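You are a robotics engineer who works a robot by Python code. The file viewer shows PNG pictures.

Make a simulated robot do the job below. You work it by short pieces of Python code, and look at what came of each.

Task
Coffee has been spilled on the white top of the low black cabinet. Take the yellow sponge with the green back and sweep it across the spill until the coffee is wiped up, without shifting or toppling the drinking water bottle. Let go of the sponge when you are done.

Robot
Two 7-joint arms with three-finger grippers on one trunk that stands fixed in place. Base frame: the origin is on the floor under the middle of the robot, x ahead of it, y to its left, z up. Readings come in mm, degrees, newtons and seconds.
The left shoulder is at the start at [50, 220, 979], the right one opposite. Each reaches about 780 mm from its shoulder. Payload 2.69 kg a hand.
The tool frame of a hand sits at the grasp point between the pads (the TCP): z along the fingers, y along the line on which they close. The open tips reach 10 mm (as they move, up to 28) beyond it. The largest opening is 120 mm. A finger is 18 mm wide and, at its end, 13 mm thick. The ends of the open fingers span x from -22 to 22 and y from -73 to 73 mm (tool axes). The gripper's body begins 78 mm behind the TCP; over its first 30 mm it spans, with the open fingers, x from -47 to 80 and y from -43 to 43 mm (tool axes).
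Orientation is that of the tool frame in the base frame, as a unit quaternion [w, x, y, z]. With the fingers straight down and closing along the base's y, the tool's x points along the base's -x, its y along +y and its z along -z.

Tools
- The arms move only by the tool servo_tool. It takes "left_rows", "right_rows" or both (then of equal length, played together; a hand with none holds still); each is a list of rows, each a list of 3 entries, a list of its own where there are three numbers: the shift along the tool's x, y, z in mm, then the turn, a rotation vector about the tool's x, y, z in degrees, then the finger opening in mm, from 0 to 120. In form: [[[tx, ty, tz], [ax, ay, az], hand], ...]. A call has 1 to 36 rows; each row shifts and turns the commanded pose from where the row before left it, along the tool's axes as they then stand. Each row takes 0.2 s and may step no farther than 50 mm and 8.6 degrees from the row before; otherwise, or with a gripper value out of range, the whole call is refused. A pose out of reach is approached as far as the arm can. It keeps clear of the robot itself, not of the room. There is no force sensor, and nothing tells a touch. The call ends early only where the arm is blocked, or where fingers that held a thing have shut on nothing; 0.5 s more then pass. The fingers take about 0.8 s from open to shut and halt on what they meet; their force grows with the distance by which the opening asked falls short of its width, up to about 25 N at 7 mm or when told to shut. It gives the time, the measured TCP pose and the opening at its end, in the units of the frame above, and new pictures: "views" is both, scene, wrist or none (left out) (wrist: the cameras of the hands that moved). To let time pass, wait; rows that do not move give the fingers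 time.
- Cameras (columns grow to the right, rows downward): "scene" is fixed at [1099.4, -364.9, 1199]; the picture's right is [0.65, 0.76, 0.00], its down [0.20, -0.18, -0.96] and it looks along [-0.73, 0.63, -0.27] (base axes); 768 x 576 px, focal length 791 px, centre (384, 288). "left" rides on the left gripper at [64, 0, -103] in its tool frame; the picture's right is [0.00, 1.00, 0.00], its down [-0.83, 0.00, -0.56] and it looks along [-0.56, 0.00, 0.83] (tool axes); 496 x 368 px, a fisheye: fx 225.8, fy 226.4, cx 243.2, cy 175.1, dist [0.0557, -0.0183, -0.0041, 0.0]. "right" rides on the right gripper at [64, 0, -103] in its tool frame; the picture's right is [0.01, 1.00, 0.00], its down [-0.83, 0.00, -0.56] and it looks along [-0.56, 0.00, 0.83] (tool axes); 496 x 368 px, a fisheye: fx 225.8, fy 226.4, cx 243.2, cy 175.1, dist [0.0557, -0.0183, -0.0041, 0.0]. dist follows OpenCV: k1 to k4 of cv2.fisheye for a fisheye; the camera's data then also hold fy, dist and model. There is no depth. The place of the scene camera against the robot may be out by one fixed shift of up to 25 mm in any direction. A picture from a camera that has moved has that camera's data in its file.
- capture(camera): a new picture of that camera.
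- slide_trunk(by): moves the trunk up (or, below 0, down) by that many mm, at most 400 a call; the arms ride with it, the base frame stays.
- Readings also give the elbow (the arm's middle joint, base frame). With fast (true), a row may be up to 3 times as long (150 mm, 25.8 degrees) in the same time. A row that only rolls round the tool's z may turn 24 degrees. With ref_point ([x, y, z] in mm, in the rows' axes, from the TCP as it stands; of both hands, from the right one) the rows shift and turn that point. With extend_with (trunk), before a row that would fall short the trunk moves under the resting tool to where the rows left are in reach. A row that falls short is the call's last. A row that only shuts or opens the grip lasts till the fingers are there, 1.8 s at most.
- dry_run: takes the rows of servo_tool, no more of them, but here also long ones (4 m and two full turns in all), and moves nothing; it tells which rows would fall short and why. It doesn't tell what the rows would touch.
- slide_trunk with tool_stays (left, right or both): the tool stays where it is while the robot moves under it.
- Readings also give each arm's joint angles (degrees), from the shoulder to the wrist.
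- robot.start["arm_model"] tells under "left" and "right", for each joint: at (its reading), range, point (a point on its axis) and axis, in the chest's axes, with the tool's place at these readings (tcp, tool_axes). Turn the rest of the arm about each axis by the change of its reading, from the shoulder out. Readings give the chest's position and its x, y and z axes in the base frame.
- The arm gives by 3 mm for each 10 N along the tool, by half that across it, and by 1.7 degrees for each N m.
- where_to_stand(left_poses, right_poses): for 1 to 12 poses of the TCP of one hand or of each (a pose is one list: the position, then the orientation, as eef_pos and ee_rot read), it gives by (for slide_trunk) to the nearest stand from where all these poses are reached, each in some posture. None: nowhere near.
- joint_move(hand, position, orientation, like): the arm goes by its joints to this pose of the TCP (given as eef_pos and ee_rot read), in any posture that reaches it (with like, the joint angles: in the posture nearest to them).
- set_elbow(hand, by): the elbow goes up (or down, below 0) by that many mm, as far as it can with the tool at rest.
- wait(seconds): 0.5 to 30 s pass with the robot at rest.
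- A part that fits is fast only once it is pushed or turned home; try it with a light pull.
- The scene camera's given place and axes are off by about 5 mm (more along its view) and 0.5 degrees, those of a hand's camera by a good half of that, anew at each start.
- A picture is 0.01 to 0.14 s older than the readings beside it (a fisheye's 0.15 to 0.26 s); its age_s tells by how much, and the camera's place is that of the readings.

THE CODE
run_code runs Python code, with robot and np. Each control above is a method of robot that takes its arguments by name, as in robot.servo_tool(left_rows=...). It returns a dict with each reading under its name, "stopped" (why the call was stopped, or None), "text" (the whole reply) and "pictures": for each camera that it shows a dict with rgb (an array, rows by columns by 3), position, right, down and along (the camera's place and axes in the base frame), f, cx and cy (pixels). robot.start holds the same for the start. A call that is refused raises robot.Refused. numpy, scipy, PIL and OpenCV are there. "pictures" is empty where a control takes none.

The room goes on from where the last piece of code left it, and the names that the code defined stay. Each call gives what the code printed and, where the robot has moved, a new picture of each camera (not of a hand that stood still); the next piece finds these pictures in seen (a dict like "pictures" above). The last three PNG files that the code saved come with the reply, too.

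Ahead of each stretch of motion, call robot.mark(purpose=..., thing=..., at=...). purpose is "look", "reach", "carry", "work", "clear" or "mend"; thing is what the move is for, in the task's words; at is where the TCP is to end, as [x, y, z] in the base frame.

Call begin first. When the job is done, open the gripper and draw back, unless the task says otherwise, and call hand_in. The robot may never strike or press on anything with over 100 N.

Request:
begin()

```text
The code runs in /workdir/runs/start0.
t: 0.0
left_eef_pos: [432.6, 383.3, 1007.3]
left_ee_rot: [0.0, 0.0, 1.0, 0.0]
left_finger_gap: 120.0
left_joint angles: [169.6, -8.8, -54.4, 73.0, 33.5, -90.1, -46.4]
left_elbow: [236.7, 198.2, 1204.0]
right_eef_pos: [402.5, -43.2, 1035.1]
right_ee_rot: [-0.001, 0.001, 1.0, 0.001]
right_finger_gap: 120.0
right_joint angles: [161.8, 12.6, 77.1, 73.4, 133.5, 101.5, -119.8]
right_elbow: [259.7, -258.2, 1184.7]
trunk travel left (down, up): [-350.0, 88.0]
chest position: [31.7, -0.7, 988.8]
chest axes: [[0.9006, 0.0004, -0.4346], [-0.0004, 1.0, 0.0], [0.4346, 0.0002, 0.9006]]
at 0 s; pictures: scene, right, left
```

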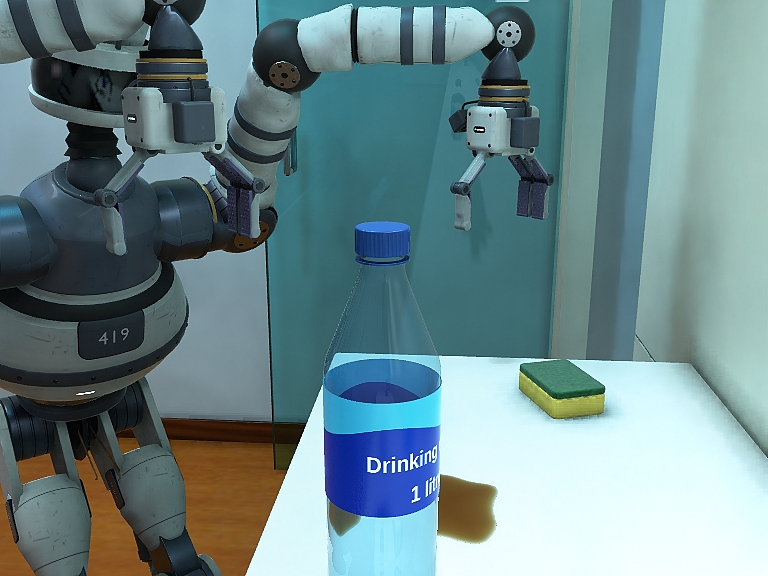

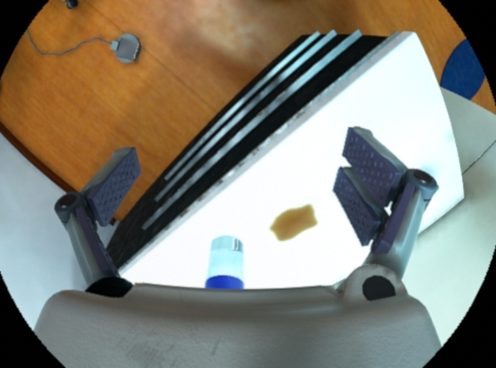

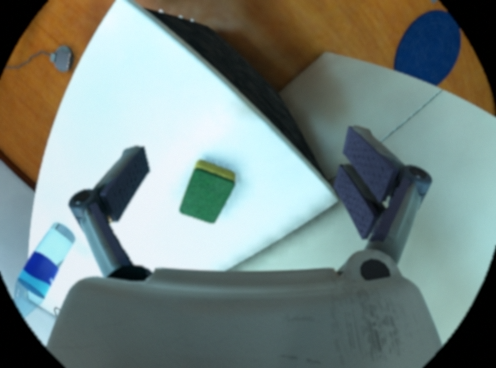

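```python
import cv2, pickle
from PIL import Image
S=robot.start
print(S.keys())
print(S['text'])
for k,p in S['pictures'].items():
    print(k,{a:(b if a!='rgb' else b.shape) for a,b in p.items()})
print(S['arm_model'])
def save(p,name,box=None,s=2):
    im=p['rgb'] if isinstance(p,dict) else p
    if box: im=im[box[1]:box[3],box[0]:box[2]]
    Image.fromarray(cv2.resize(np.ascontiguousarray(im),None,fx=s,fy=s,interpolation=cv2.INTER_CUBIC)).save(name)
P0=S['pictures']
save(P0['scene'],'a.png',None,2);save(P0['left'],'b.png',None,3);save(P0['right'],'c.png',None,3)
```

```text
dict_keys(['stopped', 'text', 't', 'left_eef_pos', 'left_ee_rot', 'left_finger_gap', 'left_joint angles', 'left_elbow', 'right_eef_pos', 'right_ee_rot', 'right_finger_gap', 'right_joint angles', 'right_elbow', 'trunk travel left (down, up)', 'chest position', 'chest axes', 'pictures', 'arm_model'])
t: 0.0
left_eef_pos: [432.6, 383.3, 1007.3]
left_ee_rot: [0.0, 0.0, 1.0, 0.0]
left_finger_gap: 120.0
left_joint angles: [169.6, -8.8, -54.4, 73.0, 33.5, -90.1, -46.4]
left_elbow: [236.7, 198.2, 1204.0]
right_eef_pos: [402.5, -43.2, 1035.1]
right_ee_rot: [-0.001, 0.001, 1.0, 0.001]
right_finger_gap: 120.0
right_joint angles: [161.8, 12.6, 77.1, 73.4, 133.5, 101.5, -119.8]
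right_elbow: [259.7, -258.2, 1184.7]
trunk travel left (down, up): [-350.0, 88.0]
chest position: [31.7, -0.7, 988.8]
chest axes: [[0.9006, 0.0004, -0.4346], [-0.0004, 1.0, 0.0], [0.4346, 0.0002, 0.9006]]
scene {'position': array([1099.4, -364.9, 1199. ]), 'right': array([0.6503, 0.7597, 0.    ]), 'down': array([ 0.2047, -0.1752, -0.963 ]), 'along': array([-0.7316,  0.6262, -0.2694]), 'f': 791.3, 'cx': 384.0, 'cy': 288.0, 'age_s': 0.026, 'rgb': (576, 768, 3)}
right {'position': array([ 339.8,  -42.2, 1138.1]), 'right': array([-0.0052,  1.    ,  0.0016]), 'down': array([0.8321, 0.0035, 0.5547]), 'along': array([ 0.5547,  0.0043, -0.8321]), 'f': 225.8, 'cx': 243.2, 'cy': 175.1, 'fy': 226.4, 'dist': array([ 0.0557, -0.0183, -0.0041,  0.    ]), 'model': 'fisheye', 'age_s': 0.168, 'rgb': (368, 496, 3)}
left {'position': array([ 368.5,  383.3, 1112.7]), 'right': array([ 0.0052,  1.    , -0.001 ]), 'down': array([ 0.8307, -0.0038,  0.5567]), 'along': array([ 0.5567, -0.0038, -0.8307]), 'f': 225.8, 'cx': 243.2, 'cy': 175.1, 'fy': 226.4, 'dist': array([ 0.0557, -0.0183, -0.0041,  0.    ]), 'model': 'fisheye', 'age_s': 0.169, 'rgb': (368, 496, 3)}
{'left': {'at': [169.6, -8.78, -54.45, 72.96, 33.5, -90.08, -46.37], 'range': [[-66.0, 170.0], [-23.0, 147.0], [-147.0, 147.0], [2.0, 144.0], [-164.0, 164.0], [-115.0, 115.0], [-172.0, 172.0]], 'point': [[20.0, 154.2, 0.0], [20.0, 220.2, 0.0], [35.6, 206.9, 84.9], [88.8, 198.5, 283.5], [142.1, 250.0, 335.6], [255.5, 382.3, 390.7], [279.4, 382.3, 341.2]], 'axis': [[0.0, -1.0, 0.0], [-0.9836, 0.0, 0.1806], [-0.1785, 0.1527, -0.972], [-0.7842, 0.5746, 0.2343], [-0.6205, -0.724, -0.3012], [0.652, -0.6898, 0.3149], [-0.4349, 0.0, 0.9005]], 'slides': [False, False, False, False, False, False, False], 'tcp': [351.4, 382.3, 192.2], 'tool_axes':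 [[-0.9005, -0.0003, -0.4349], [-0.0003, 1.0, -0.0001], [0.4349, 0.0, -0.9005]]}, 'right': {'at': [161.79, 12.57, 77.15, 73.35, 133.5, 101.47, -119.82], 'range': [[-66.0, 170.0], [-23.0, 147.0], [-147.0, 147.0], [2.0, 144.0], [-164.0, 164.0], [-115.0, 115.0], [-172.0, 172.0]], 'point': [[20.0, -154.2, 0.0], [20.0, -220.2, 0.0], [46.7, -239.2, 81.0], [116.7, -256.7, 273.7], [153.1, -197.2, 331.5], [217.7, -42.0, 403.2], [241.6, -41.9, 353.6]], 'axis': [[0.0, -1.0, 0.0], [0.9499, 0.0, -0.3125], [0.305, -0.2177, 0.9271], [-0.911, 0.2171, 0.3507], [0.3534, 0.8493, 0.3921], [-0.7814, 0.4985, -0.3755], [0.4339, 0.0014, -0.901]], 'slides': [False, False, False, False, False, False, False], 'tcp': [313.3, -41.7, 204.6], 'tool_axes': [[-0.901, 0.0013, -0.4339], [0.0006, 1.0, 0.0018], [0.4339, 0.0014, -0.901]]}}
at 0 s; pictures: a.png, b.png, c.png
```

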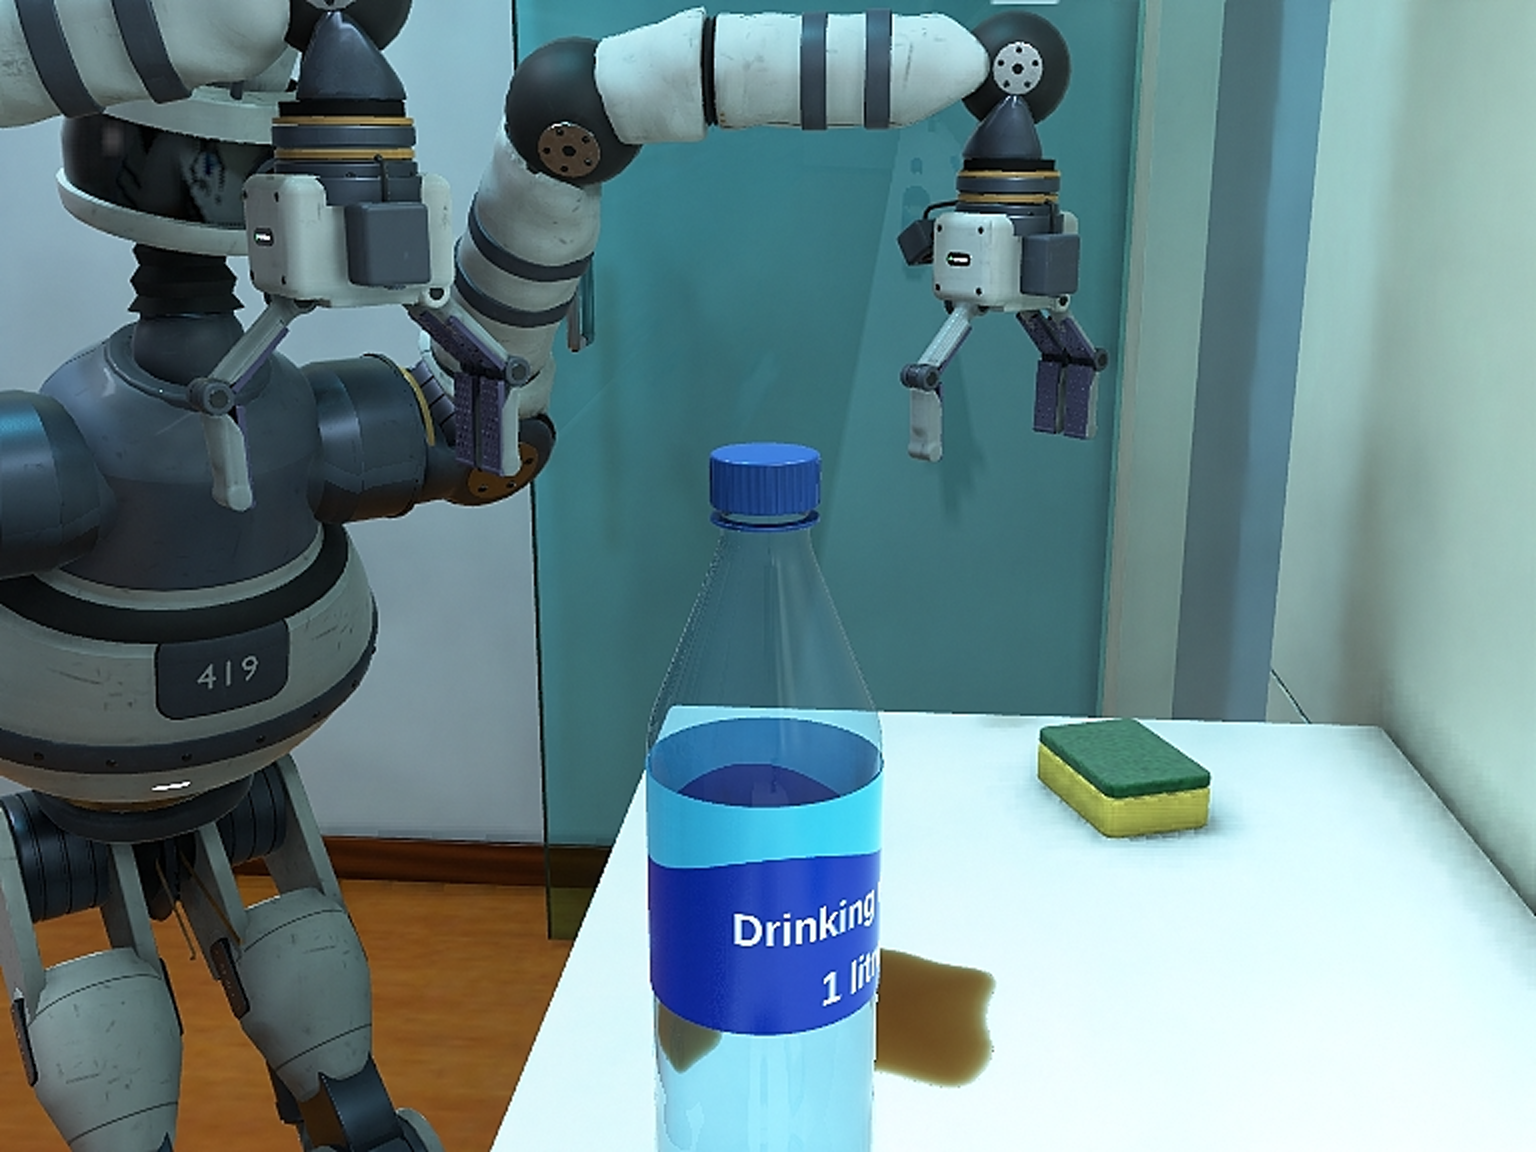

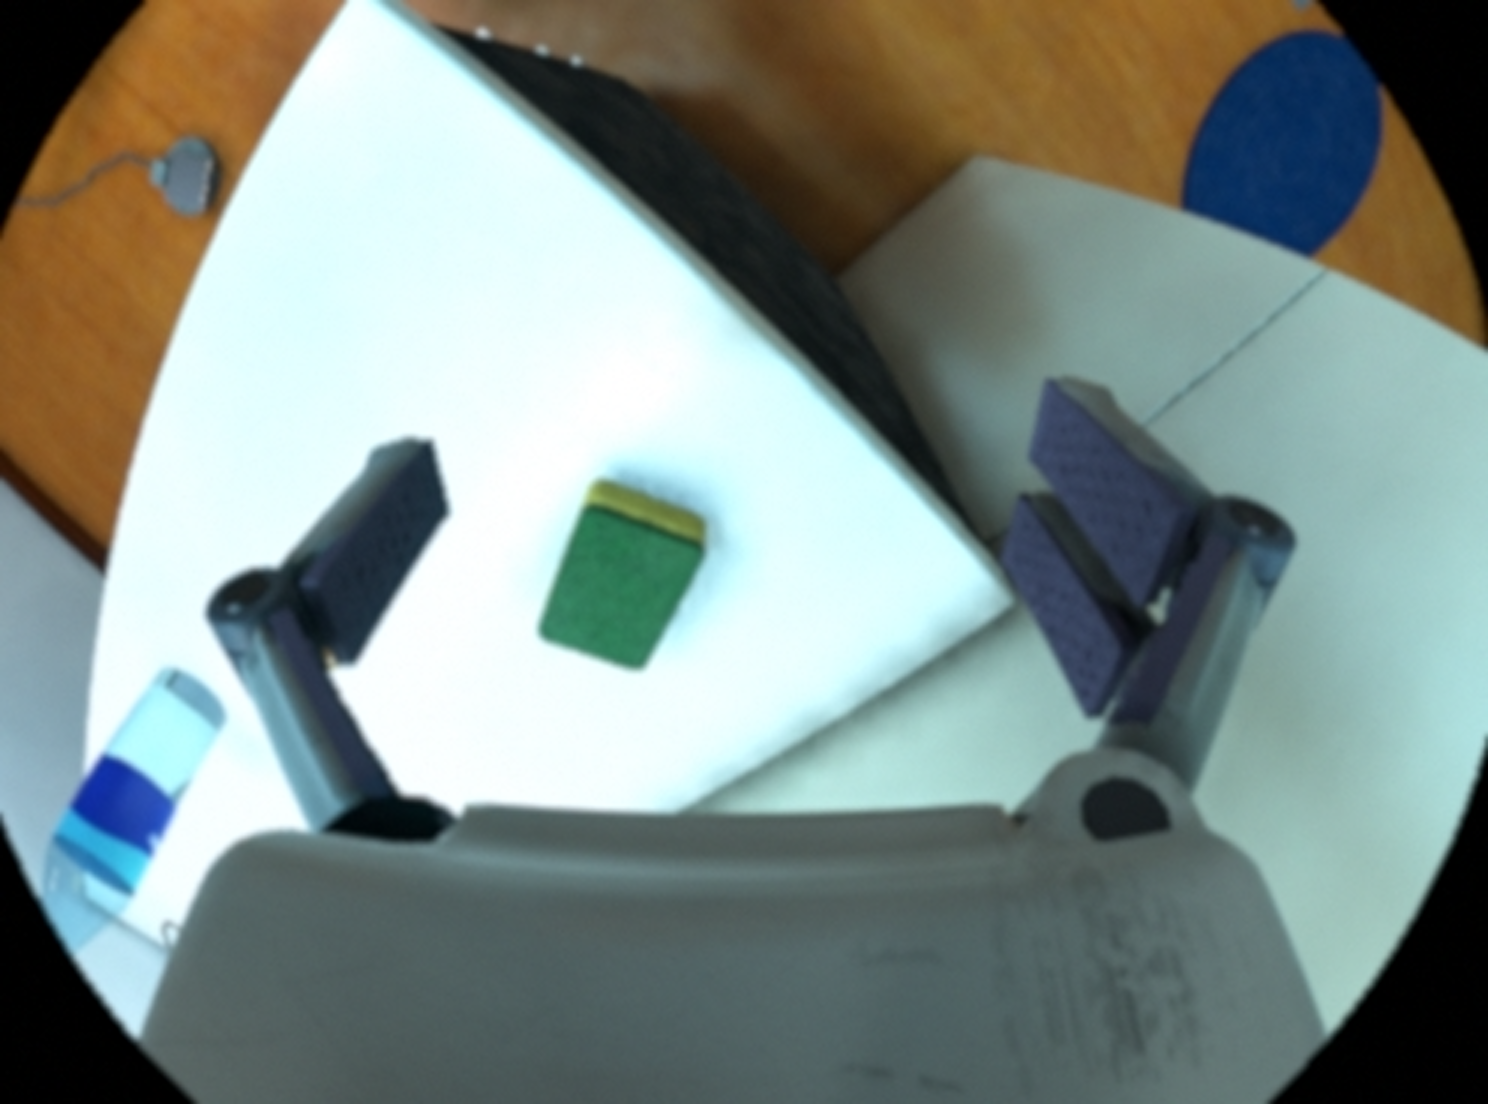

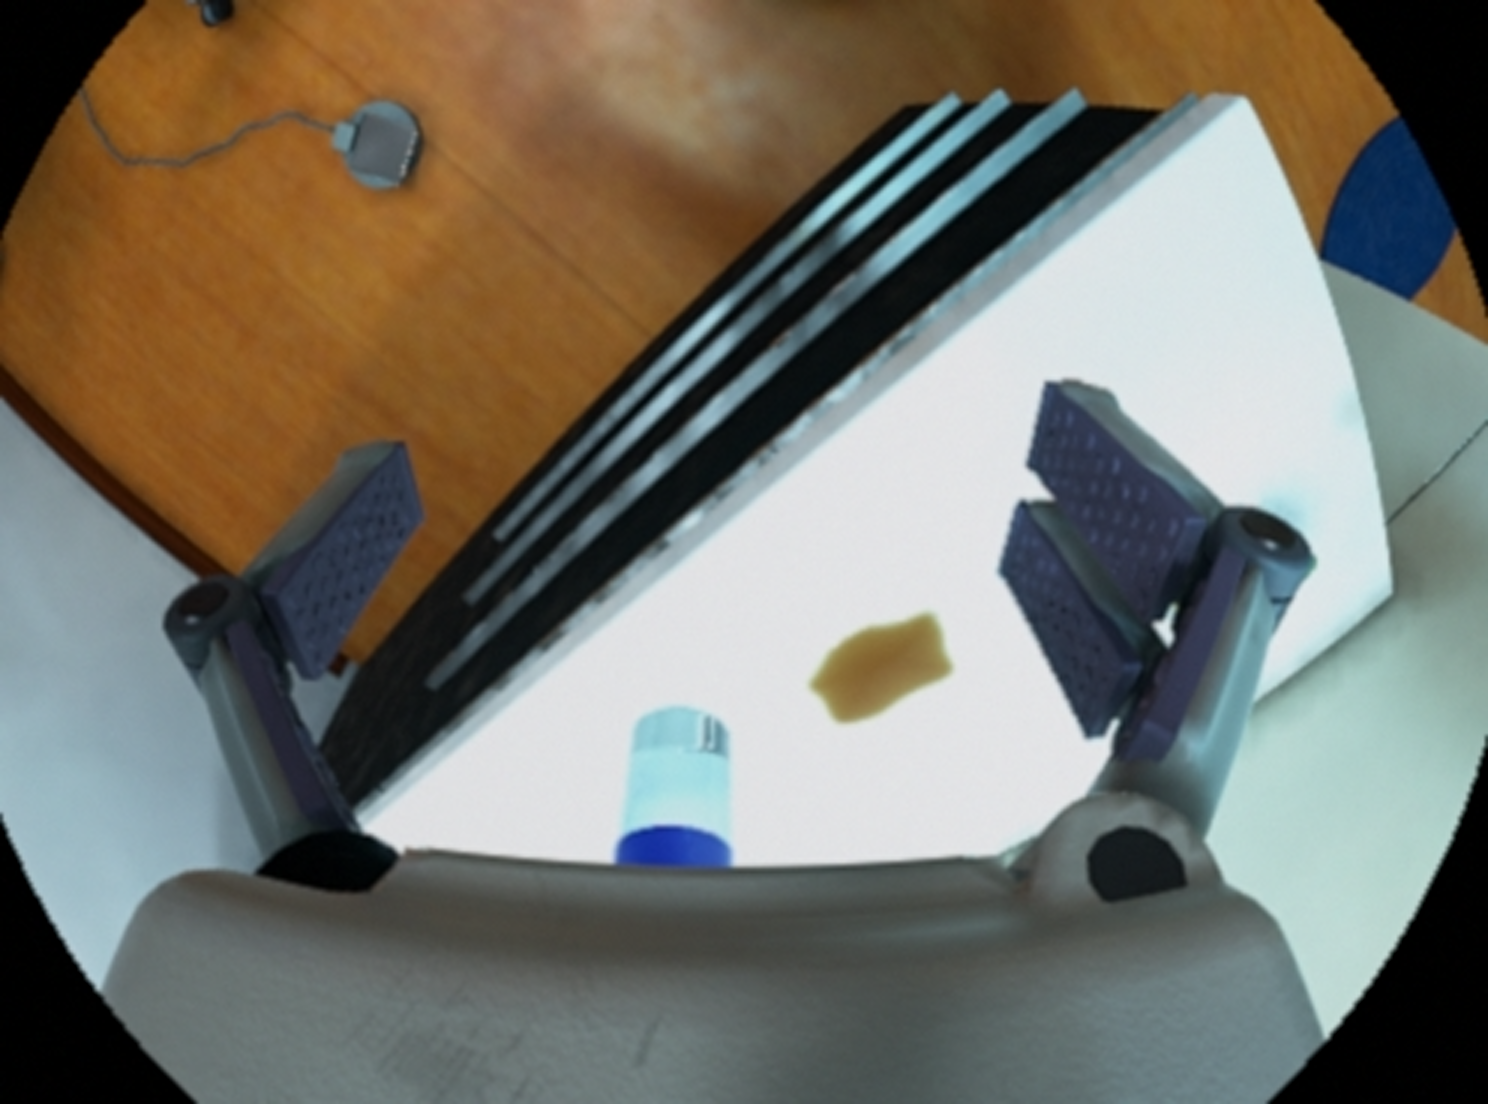

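```python
from scipy.spatial.transform import Rotation as Rot
def ray(p,u,v):
    if p.get('model')=='fisheye':
        x=(u-p['cx'])/p['f'];y=(v-p['cy'])/p['fy']
        td=np.hypot(x,y);k=p['dist'];t=td
        for i in range(30):
            f=t*(1+k[0]*t**2+k[1]*t**4+k[2]*t**6+k[3]*t**8)-td
            t-=f/(1+3*k[0]*t**2+5*k[1]*t**4+7*k[2]*t**6)
        d=np.array([x/td*np.sin(t),y/td*np.sin(t),np.cos(t)])
    else:
        d=np.array([(u-p['cx'])/p['f'],(v-p['cy'])/p['f'],1])
    w=d[0]*p['right']+d[1]*p['down']+d[2]*p['along']
    return np.array(p['position'],float),w/np.linalg.norm(w)
def proj(p,X):
    X=np.asarray(X,float)-p['position']
    x,y,z=X@p['right'],X@p['down'],X@p['along']
    if p.get('model')=='fisheye':
        r=np.hypot(x,y)+1e-9;t=np.arctan2(r,z);k=p['dist']
        td=t*(1+k[0]*t**2+k[1]*t**4+k[2]*t**6)
        return np.stack([p['cx']+p['f']*td*x/r,p['cy']+p['fy']*td*y/r],-1)
    return np.stack([p['cx']+p['f']*x/z,p['cy']+p['f']*y/z],-1)
def tri(*rs):
    A=np.zeros((3,3));b=np.zeros(3)
    for o,d in rs:
        M=np.eye(3)-np.outer(d,d);A+=M;b+=M@o
    X=np.linalg.solve(A,b)
    return X.round(1),[round(float(np.linalg.norm(np.cross(X-o,d))),1) for o,d in rs]
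def onz(p,u,v,z):
    o,d=ray(p,u,v);return o+d*(z-o[2])/d[2]
def rs(p,u,v,s,box=(0,0)): return ray(p,(u+.5)/s-.5+box[0],(v+.5)/s-.5+box[1])
L,Rr,Sc=P0['left'],P0['right'],P0['scene']
print('B',tri(rs(L,1013,603,3),rs(Rr,1392,592,3)),tri(rs(L,1013,603,3),rs(Rr,1392,592,3),rs(Sc,1383,727,2)))
print('A',tri(rs(Rr,1247,97,3),rs(Sc,672,706,2)))
for n,l,s in [('s1',(586,503),(1038,731)),('s2',(706,545),(1132,717)),('s3',(642,673),(1213,772)),('s4',(536,635),(1110,788))]:
    print(n,tri(rs(L,*l,3),rs(Sc,*s,2)))
print('spill',tri(rs(Rr,932,613,3),rs(Sc,995,976,2)),tri(rs(Rr,952,670,3),rs(Sc,995,976,2)))
save(Sc,'a.png',(500,340,630,440),10);save(L,'b.png',(160,140,260,240),10);save(Sc,'c.png',(420,90,580,250),7)
```

```text
B (array([621. , 550.8, 818.7]), [0.3, 0.3]) (array([624.7, 555.8, 821. ]), [5.9, 5.2, 10.8])
A (array([292.7, 229.9, 822.3]), [10.0, 10.0])
s1 (array([532.5, 321.4, 857.3]), [6.8, 6.8])
s2 (array([557.6, 376.1, 857.9]), [8.6, 8.6])
s3 (array([641.7, 338. , 859.1]), [7.7, 7.7])
s4 (array([614.6, 283.2, 857.6]), [7.1, 7.1])
spill (array([656.8, 123.2, 803.8]), [29.1, 29.1]) (array([675.8, 122.2, 824.8]), [10.9, 10.9])
at 0 s; pictures: a.png, b.png, c.png
```

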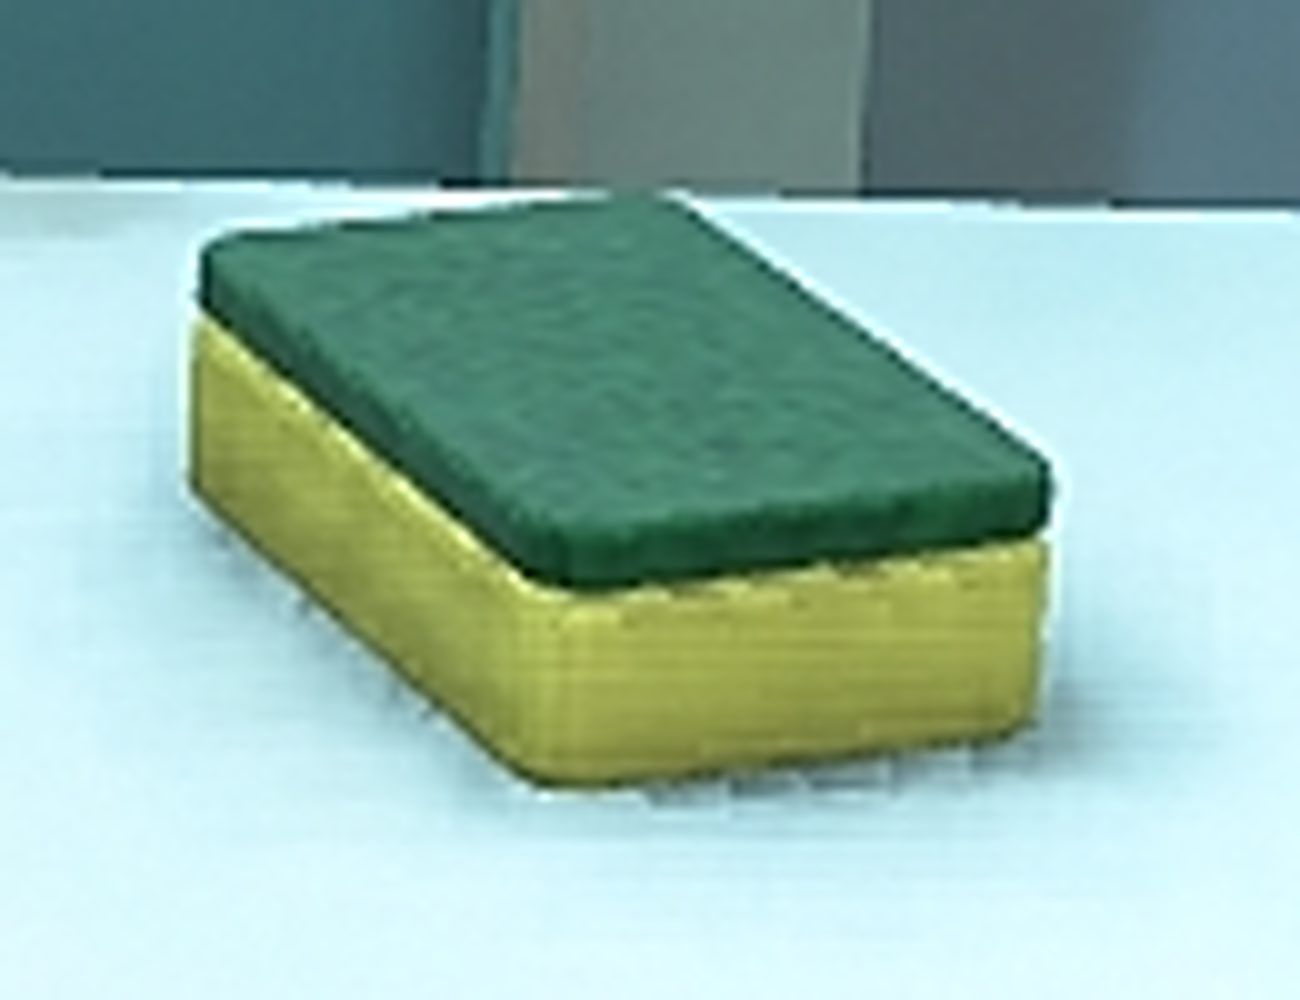

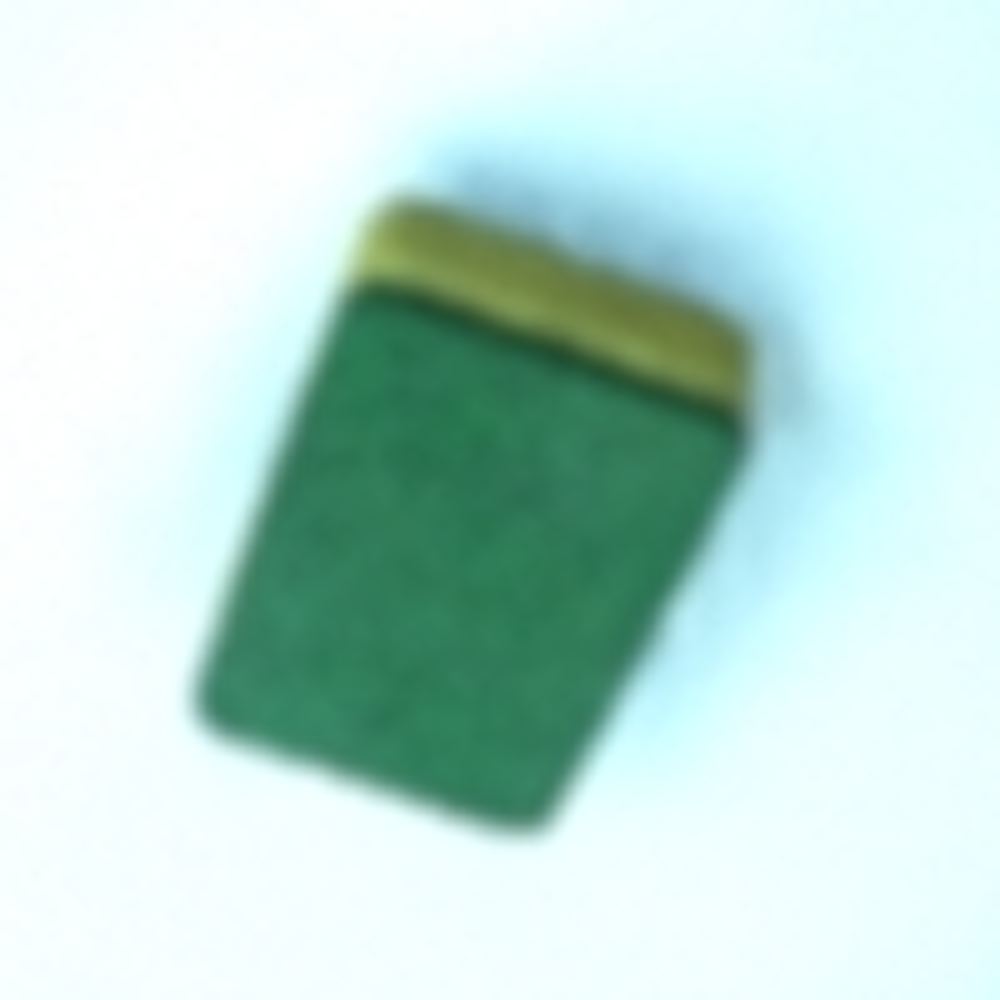

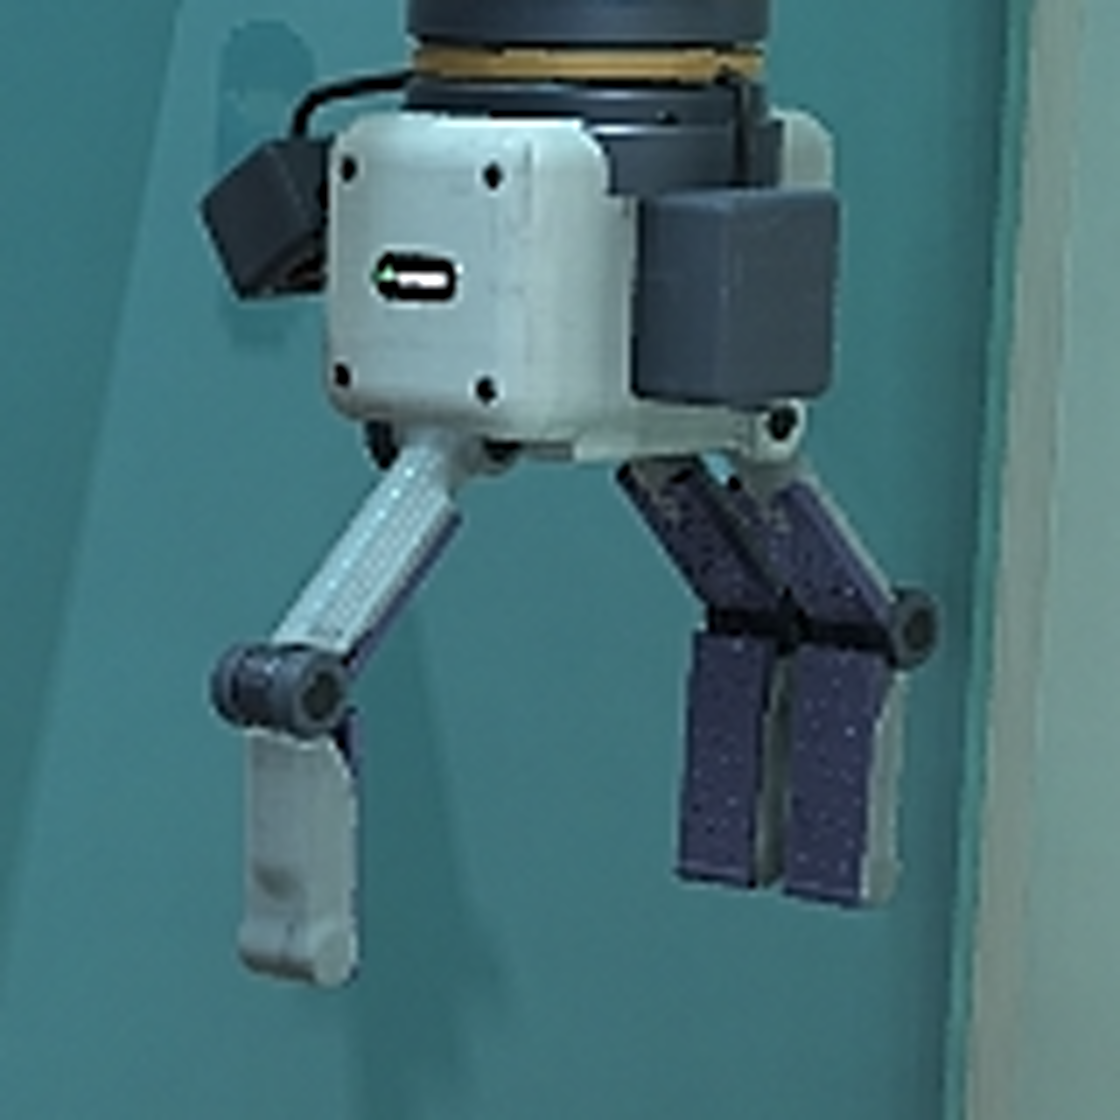

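```python
def q2R(q): return Rot.from_quat([q[1],q[2],q[3],q[0]])
def R2q(R):
    q=R.as_quat();return [float(q[3]),float(q[0]),float(q[1]),float(q[2])]
for h in ['left','right']:
    t=np.array(S[h+'_eef_pos']);R=q2R(S[h+'_ee_rot'])
    for pt in [(22,60,10),(-22,60,10),(9,-73,10),(-9,-73,10),(-9,-60,10)]:
        print(h,pt,proj(Sc,t+R.apply(pt)).round(1))
print([(420+(u+.5)/7-.5,90+(v+.5)/7-.5) for u,v in [(678,880),(862,905),(240,965),(325,985)]])
save(Sc,'a.png',(80,130,280,280),7)
save(Rr,'b.png',(190,180,340,300),9)
save(L,'c.png',(0,200,120,330),9)
```

```text
left (22, 60, 10) [507.5 222.3]
left (-22, 60, 10) [533.2 227.2]
left (9, -73, 10) [443.8 237.2]
left (-9, -73, 10) [454.3 239.5]
left (-9, -60, 10) [461.8 238.1]
right (22, 60, 10) [211.1 242.5]
right (-22, 60, 10) [232.9 249.8]
right (9, -73, 10) [ 86.7 265.4]
right (-9, -73, 10) [ 94.3 269.2]
right (-9, -60, 10) [108.5 266.8]
[(516.4285714285714, 215.28571428571428), (542.7142857142857, 218.85714285714286), (453.85714285714283, 227.42857142857142), (466.0, 230.28571428571428)]
at 0 s; pictures: a.png, b.png, c.png
```

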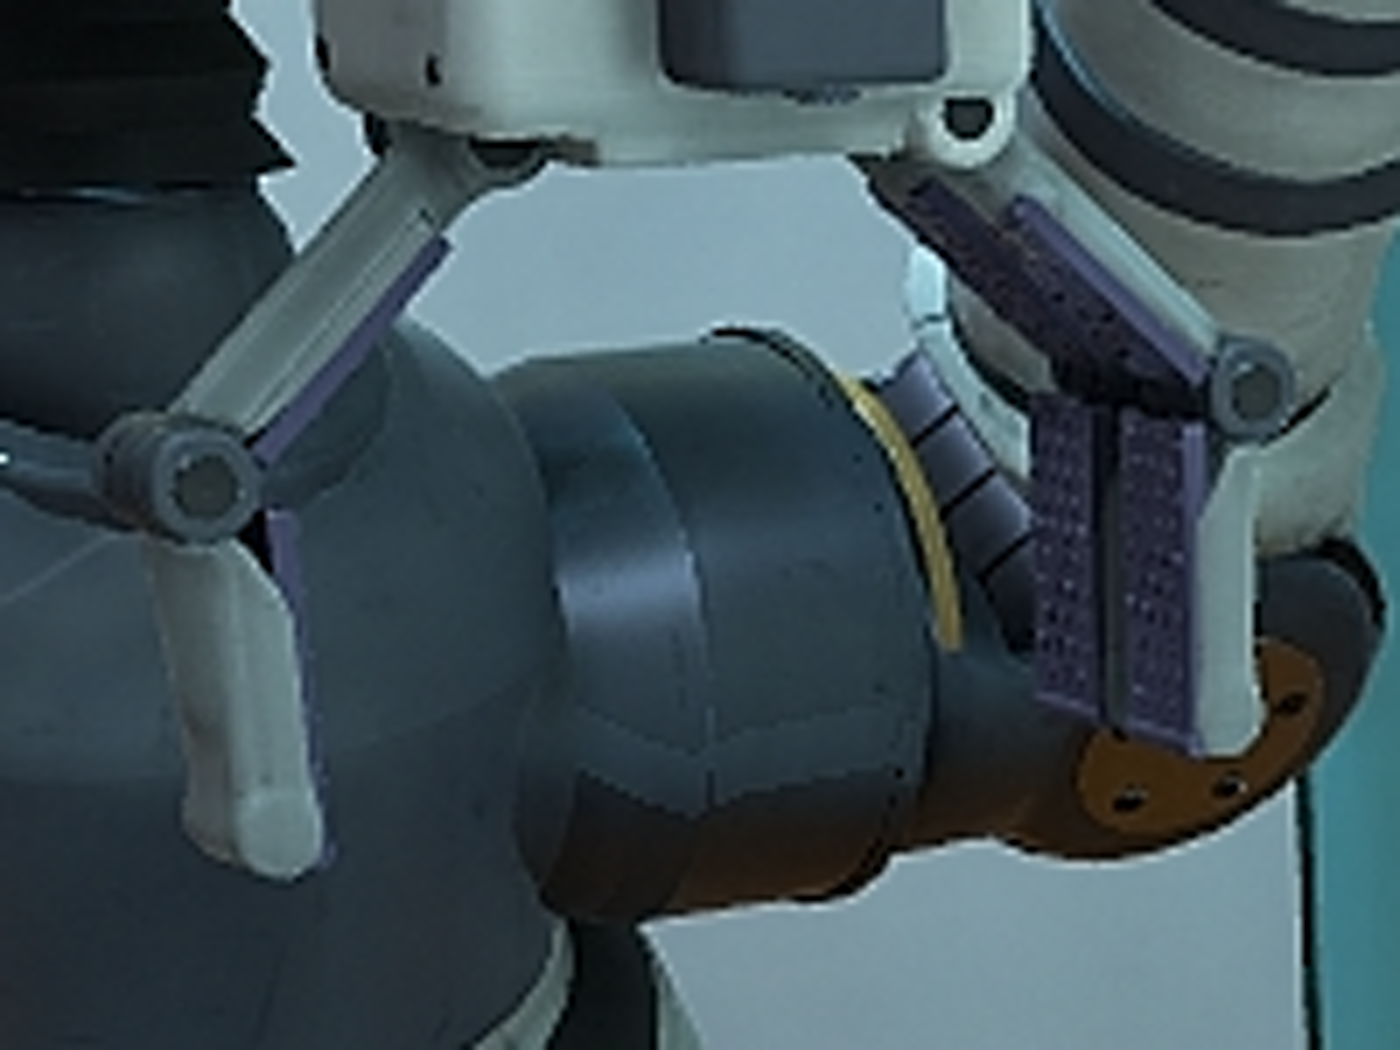

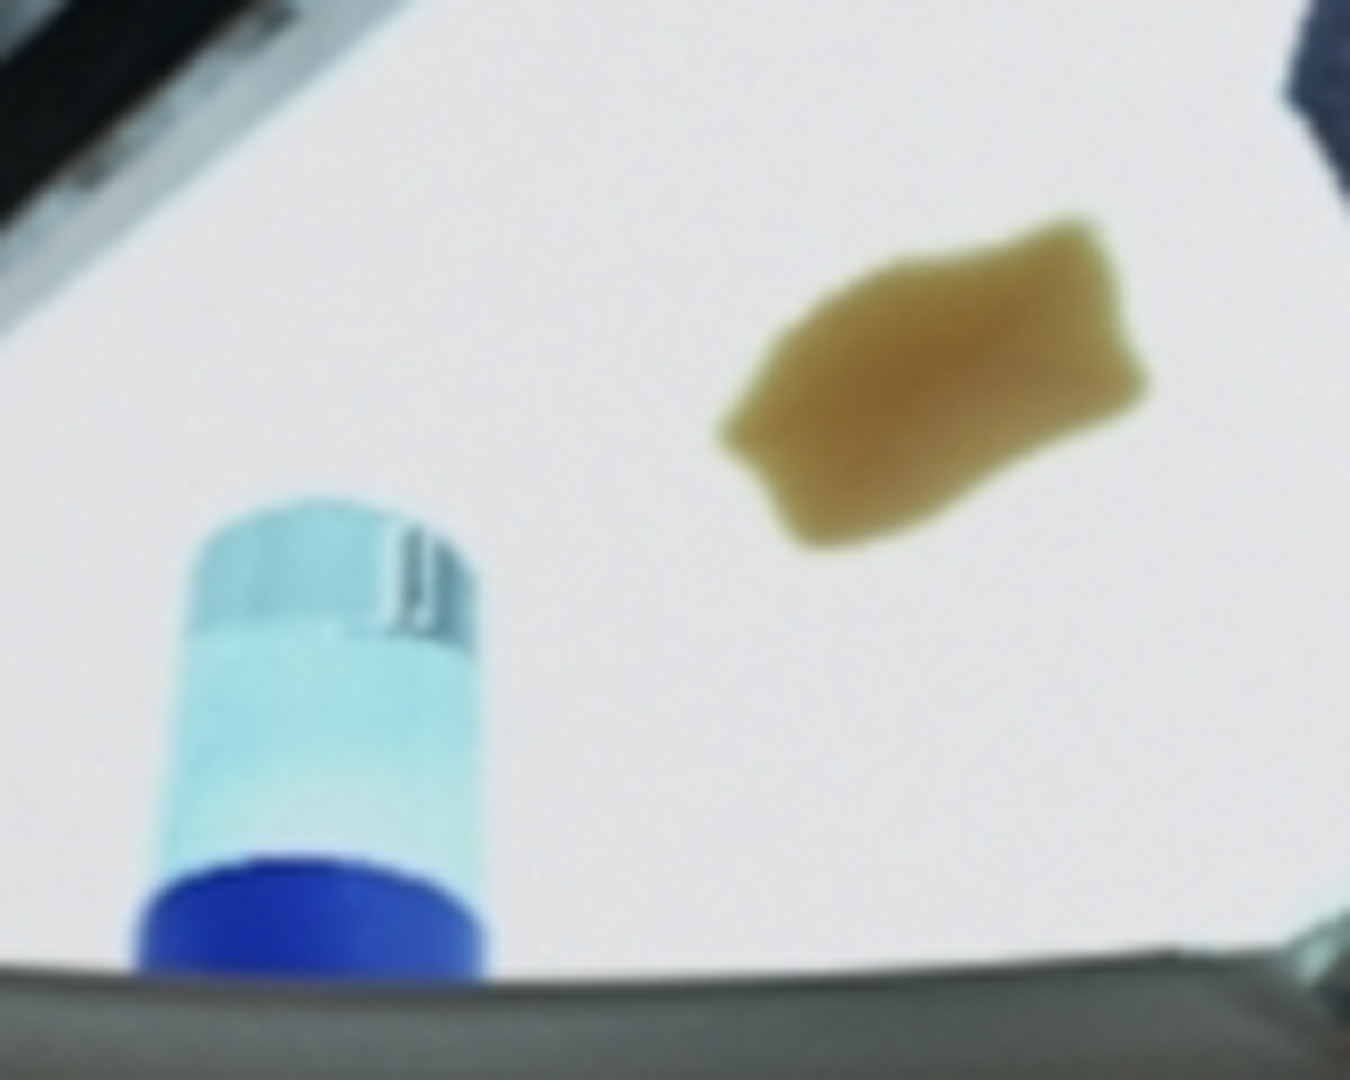

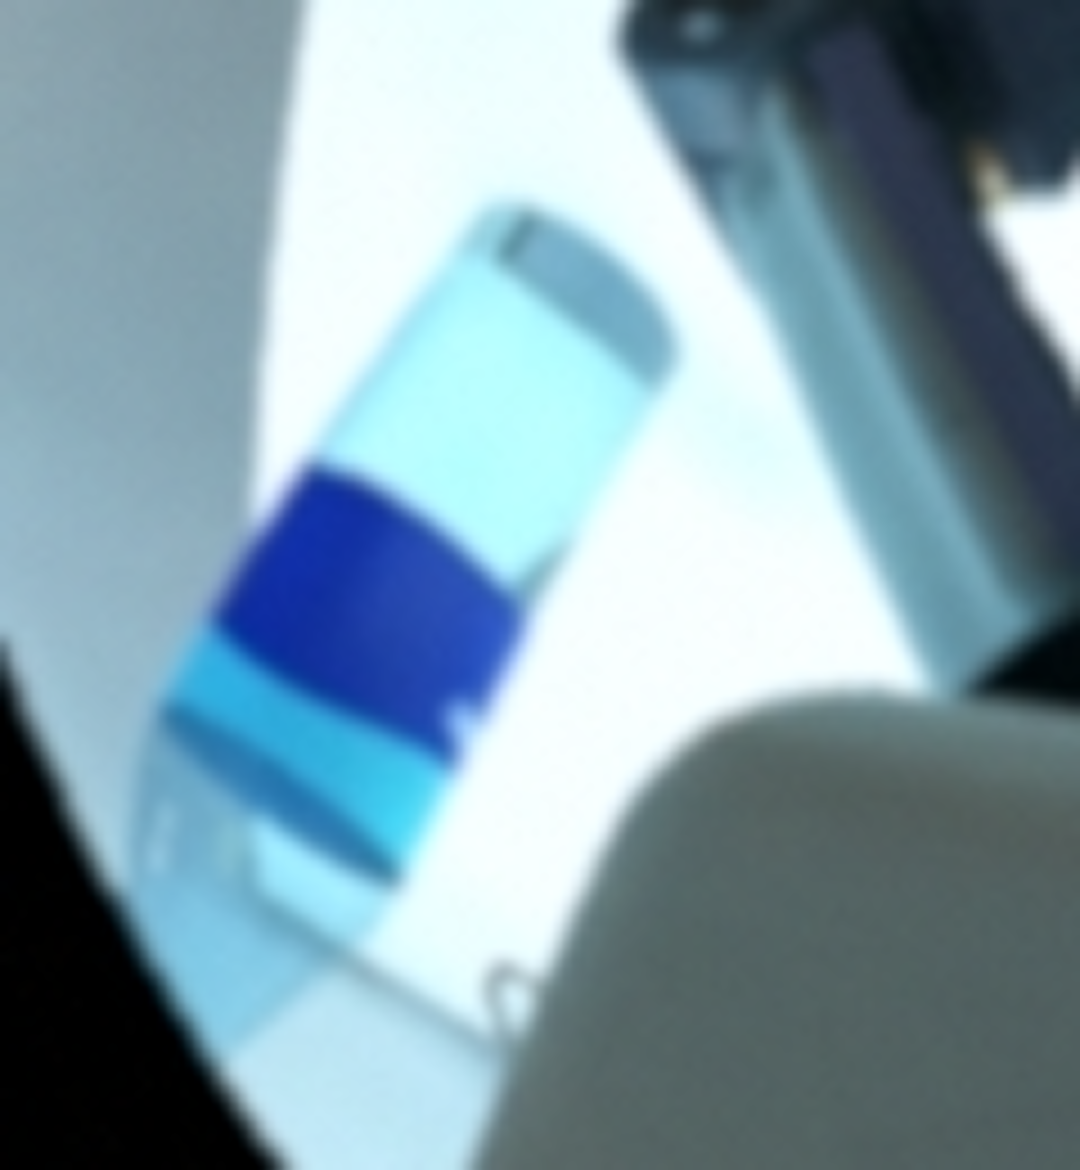

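```python
from scipy.optimize import least_squares
def px(u,v,s,box=(0,0)): return np.array([(u+.5)/s-.5+box[0],(v+.5)/s-.5+box[1]])
def adj(p,x):
    q=dict(p);R=Rot.from_rotvec(np.radians(x[3:6]))
    q['position']=p['position']+x[:3]
    for k in['right','down','along']: q[k]=R.apply(p[k])
    return q
def tp(h,pt): return np.array(S[h+'_eef_pos'])+q2R(S[h+'_ee_rot']).apply(pt)
known=[(tp('left',(22,60,10)),px(678,880,7,(420,90))),(tp('left',(-22,60,10)),px(862,905,7,(420,90))),(tp('left',(-9,-60,10)),px(362,978,7,(420,90))),
(tp('right',(22,60,10)),px(1036,703,7,(80,130))),(tp('right',(-22,60,10)),px(1192,755,7,(80,130))),(tp('right',(-9,-60,10)),px(333,866,7,(80,130)))]
def sp(c,a,l,w,sx,sy,z):
    return np.array([c[0]+sx*l/2*np.cos(a)-sy*w/2*np.sin(a),c[1]+sx*l/2*np.sin(a)+sy*w/2*np.cos(a),z])
def res(x):
    s,l,r=adj(Sc,x[:6]),adj(L,x[6:12]),adj(Rr,x[12:18])
    zt=x[18];A=[*x[19:21],zt];B=[*x[21:23],zt];C=[*x[23:25],zt]
    c=x[25:27];a=x[27];ll,w,h=x[28:31]
    o=[x[:3]/15,x[3:6]/.4,x[6:9]/2,x[9:12]/.25,x[12:15]/2,x[15:18]/.25]
    for X,u in known:o.append((proj(s,X)-u)/1.0)
    o+= [proj(s,A)-px(672,706,2),proj(r,A)-px(1249,95,3),proj(s,B)-px(1383,727,2),proj(l,B)-px(1013,603,3),proj(r,B)-px(1392,592,3),(proj(s,C)-px(993,976,2))/2,proj(r,C)-px(1150,388,9,(190,180))]
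    for sx,sy,ul,us in [(-1,-1,(352,287),(195,238)),(-1,1,(760,438),(660,183)),(1,1,(535,853),(1065,462)),(1,-1,(182,722),(565,532))]:
        X=sp(c,a,ll,w,sx,sy,zt+h)
        o+=[(proj(l,X)-px(*ul,10,(160,140)))/.7,(proj(s,X)-px(*us,10,(500,340)))/.7]
    for sx,sy,us in [(-1,-1,(185,485)),(1,1,(1050,728)),(1,-1,(555,805))]:
        o.append(proj(s,sp(c,a,ll,w,sx,sy,zt))-px(*us,10,(500,340)))
    for sx,sy,ul in [(-1,-1,(385,180)),(-1,1,(765,325))]:
        o.append(proj(l,sp(c,a,ll,w,sx,sy,zt))-px(*ul,10,(160,140)))
    return np.concatenate(o)
x0=np.r_[np.zeros(18),818,290,230,621,551,675,122,585,330,-.43,90,60,30]
f=least_squares(res,x0);X=f.x
np.set_printoptions(precision=2,suppress=True,linewidth=150)
print(X,np.degrees(X[27]));print(np.sqrt(np.diag(np.linalg.inv(f.jac.T@f.jac))));print(f.fun)
Sc2,L2,R2=adj(Sc,X[:6]),adj(L,X[6:12]),adj(Rr,X[12:18]);ZT=X[18]
def ortho(p,z,x0=250,x1=950,y0=-250,y1=600,s=1.5,grid=True):
    xs=np.arange(x0,x1,1/s);ys=np.arange(y0,y1,1/s)
    G=np.stack([*np.meshgrid(xs,ys,indexing='ij'),np.full((len(xs),len(ys)),z)],-1)
    uv=proj(p,G).astype(np.float32)
    im=cv2.remap(p['rgb'],uv[...,0],uv[...,1],cv2.INTER_CUBIC)
    if grid:
        for x in range(int(np.ceil(x0/50))*50,x1,50):
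            cv2.line(im,(0,int((x-x0)*s)),(im.shape[1],int((x-x0)*s)),(255,120,120),1);cv2.putText(im,str(x),(2,int((x-x0)*s)-2),0,.45,(255,0,0),1)
        for y in range(int(np.ceil(y0/50))*50,y1,50):
            cv2.line(im,(int((y-y0)*s),0),(int((y-y0)*s),im.shape[0]),(255,120,120),1);cv2.putText(im,str(y),(int((y-y0)*s)+2,12),0,.45,(255,0,0),1)
    return im
Image.fromarray(ortho(R2,ZT)).save('a.png');Image.fromarray(ortho(L2,ZT)).save('b.png');Image.fromarray(ortho(Sc2,ZT)).save('c.png')
```

```text
[  1.89 -20.36 -13.27   0.19   0.22  -0.01  -0.56  -0.09  -0.33   0.05   0.07   0.03   0.58   0.24   0.04   0.    -0.06  -0.04 817.21 289.65 223.41
 623.45 552.82 673.97 115.78 587.18 323.24  -0.43  92.74  61.75  32.1 ] -24.78582412329514
[5.07 2.2  3.09 0.12 0.23 0.26 1.64 1.69 1.68 0.22 0.21 0.22 1.79 1.7  1.76 0.19 0.22 0.2  1.24 2.56 2.24 1.73 2.77 2.54 2.28 1.5  1.87 0.01 1.04
 0.64 0.71]
[ 0.13 -1.36 -0.88  0.47  0.54 -0.03 -0.28 -0.05 -0.16  0.21  0.27  0.11  0.29  0.12  0.02  0.02 -0.22 -0.16  0.07 -0.63 -0.41  0.24  1.03 -0.22
 -0.7   0.94 -0.81  0.14  0.82 -0.42 -0.11 -0.26 -0.01  0.17 -0.39 -0.44  0.26  0.87 -0.2   0.01 -0.11  0.18  0.17  0.08 -0.33  0.09  0.17 -0.46
 -0.57  0.05  0.38  0.36  0.37 -0.9   0.66  0.86  0.49  0.95 -0.12 -0.64 -0.08  0.   -0.18  0.79 -0.77 -0.53  0.31 -0.54 -0.29 -0.79]
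at 0 s; pictures: a.png, b.png, c.png
```

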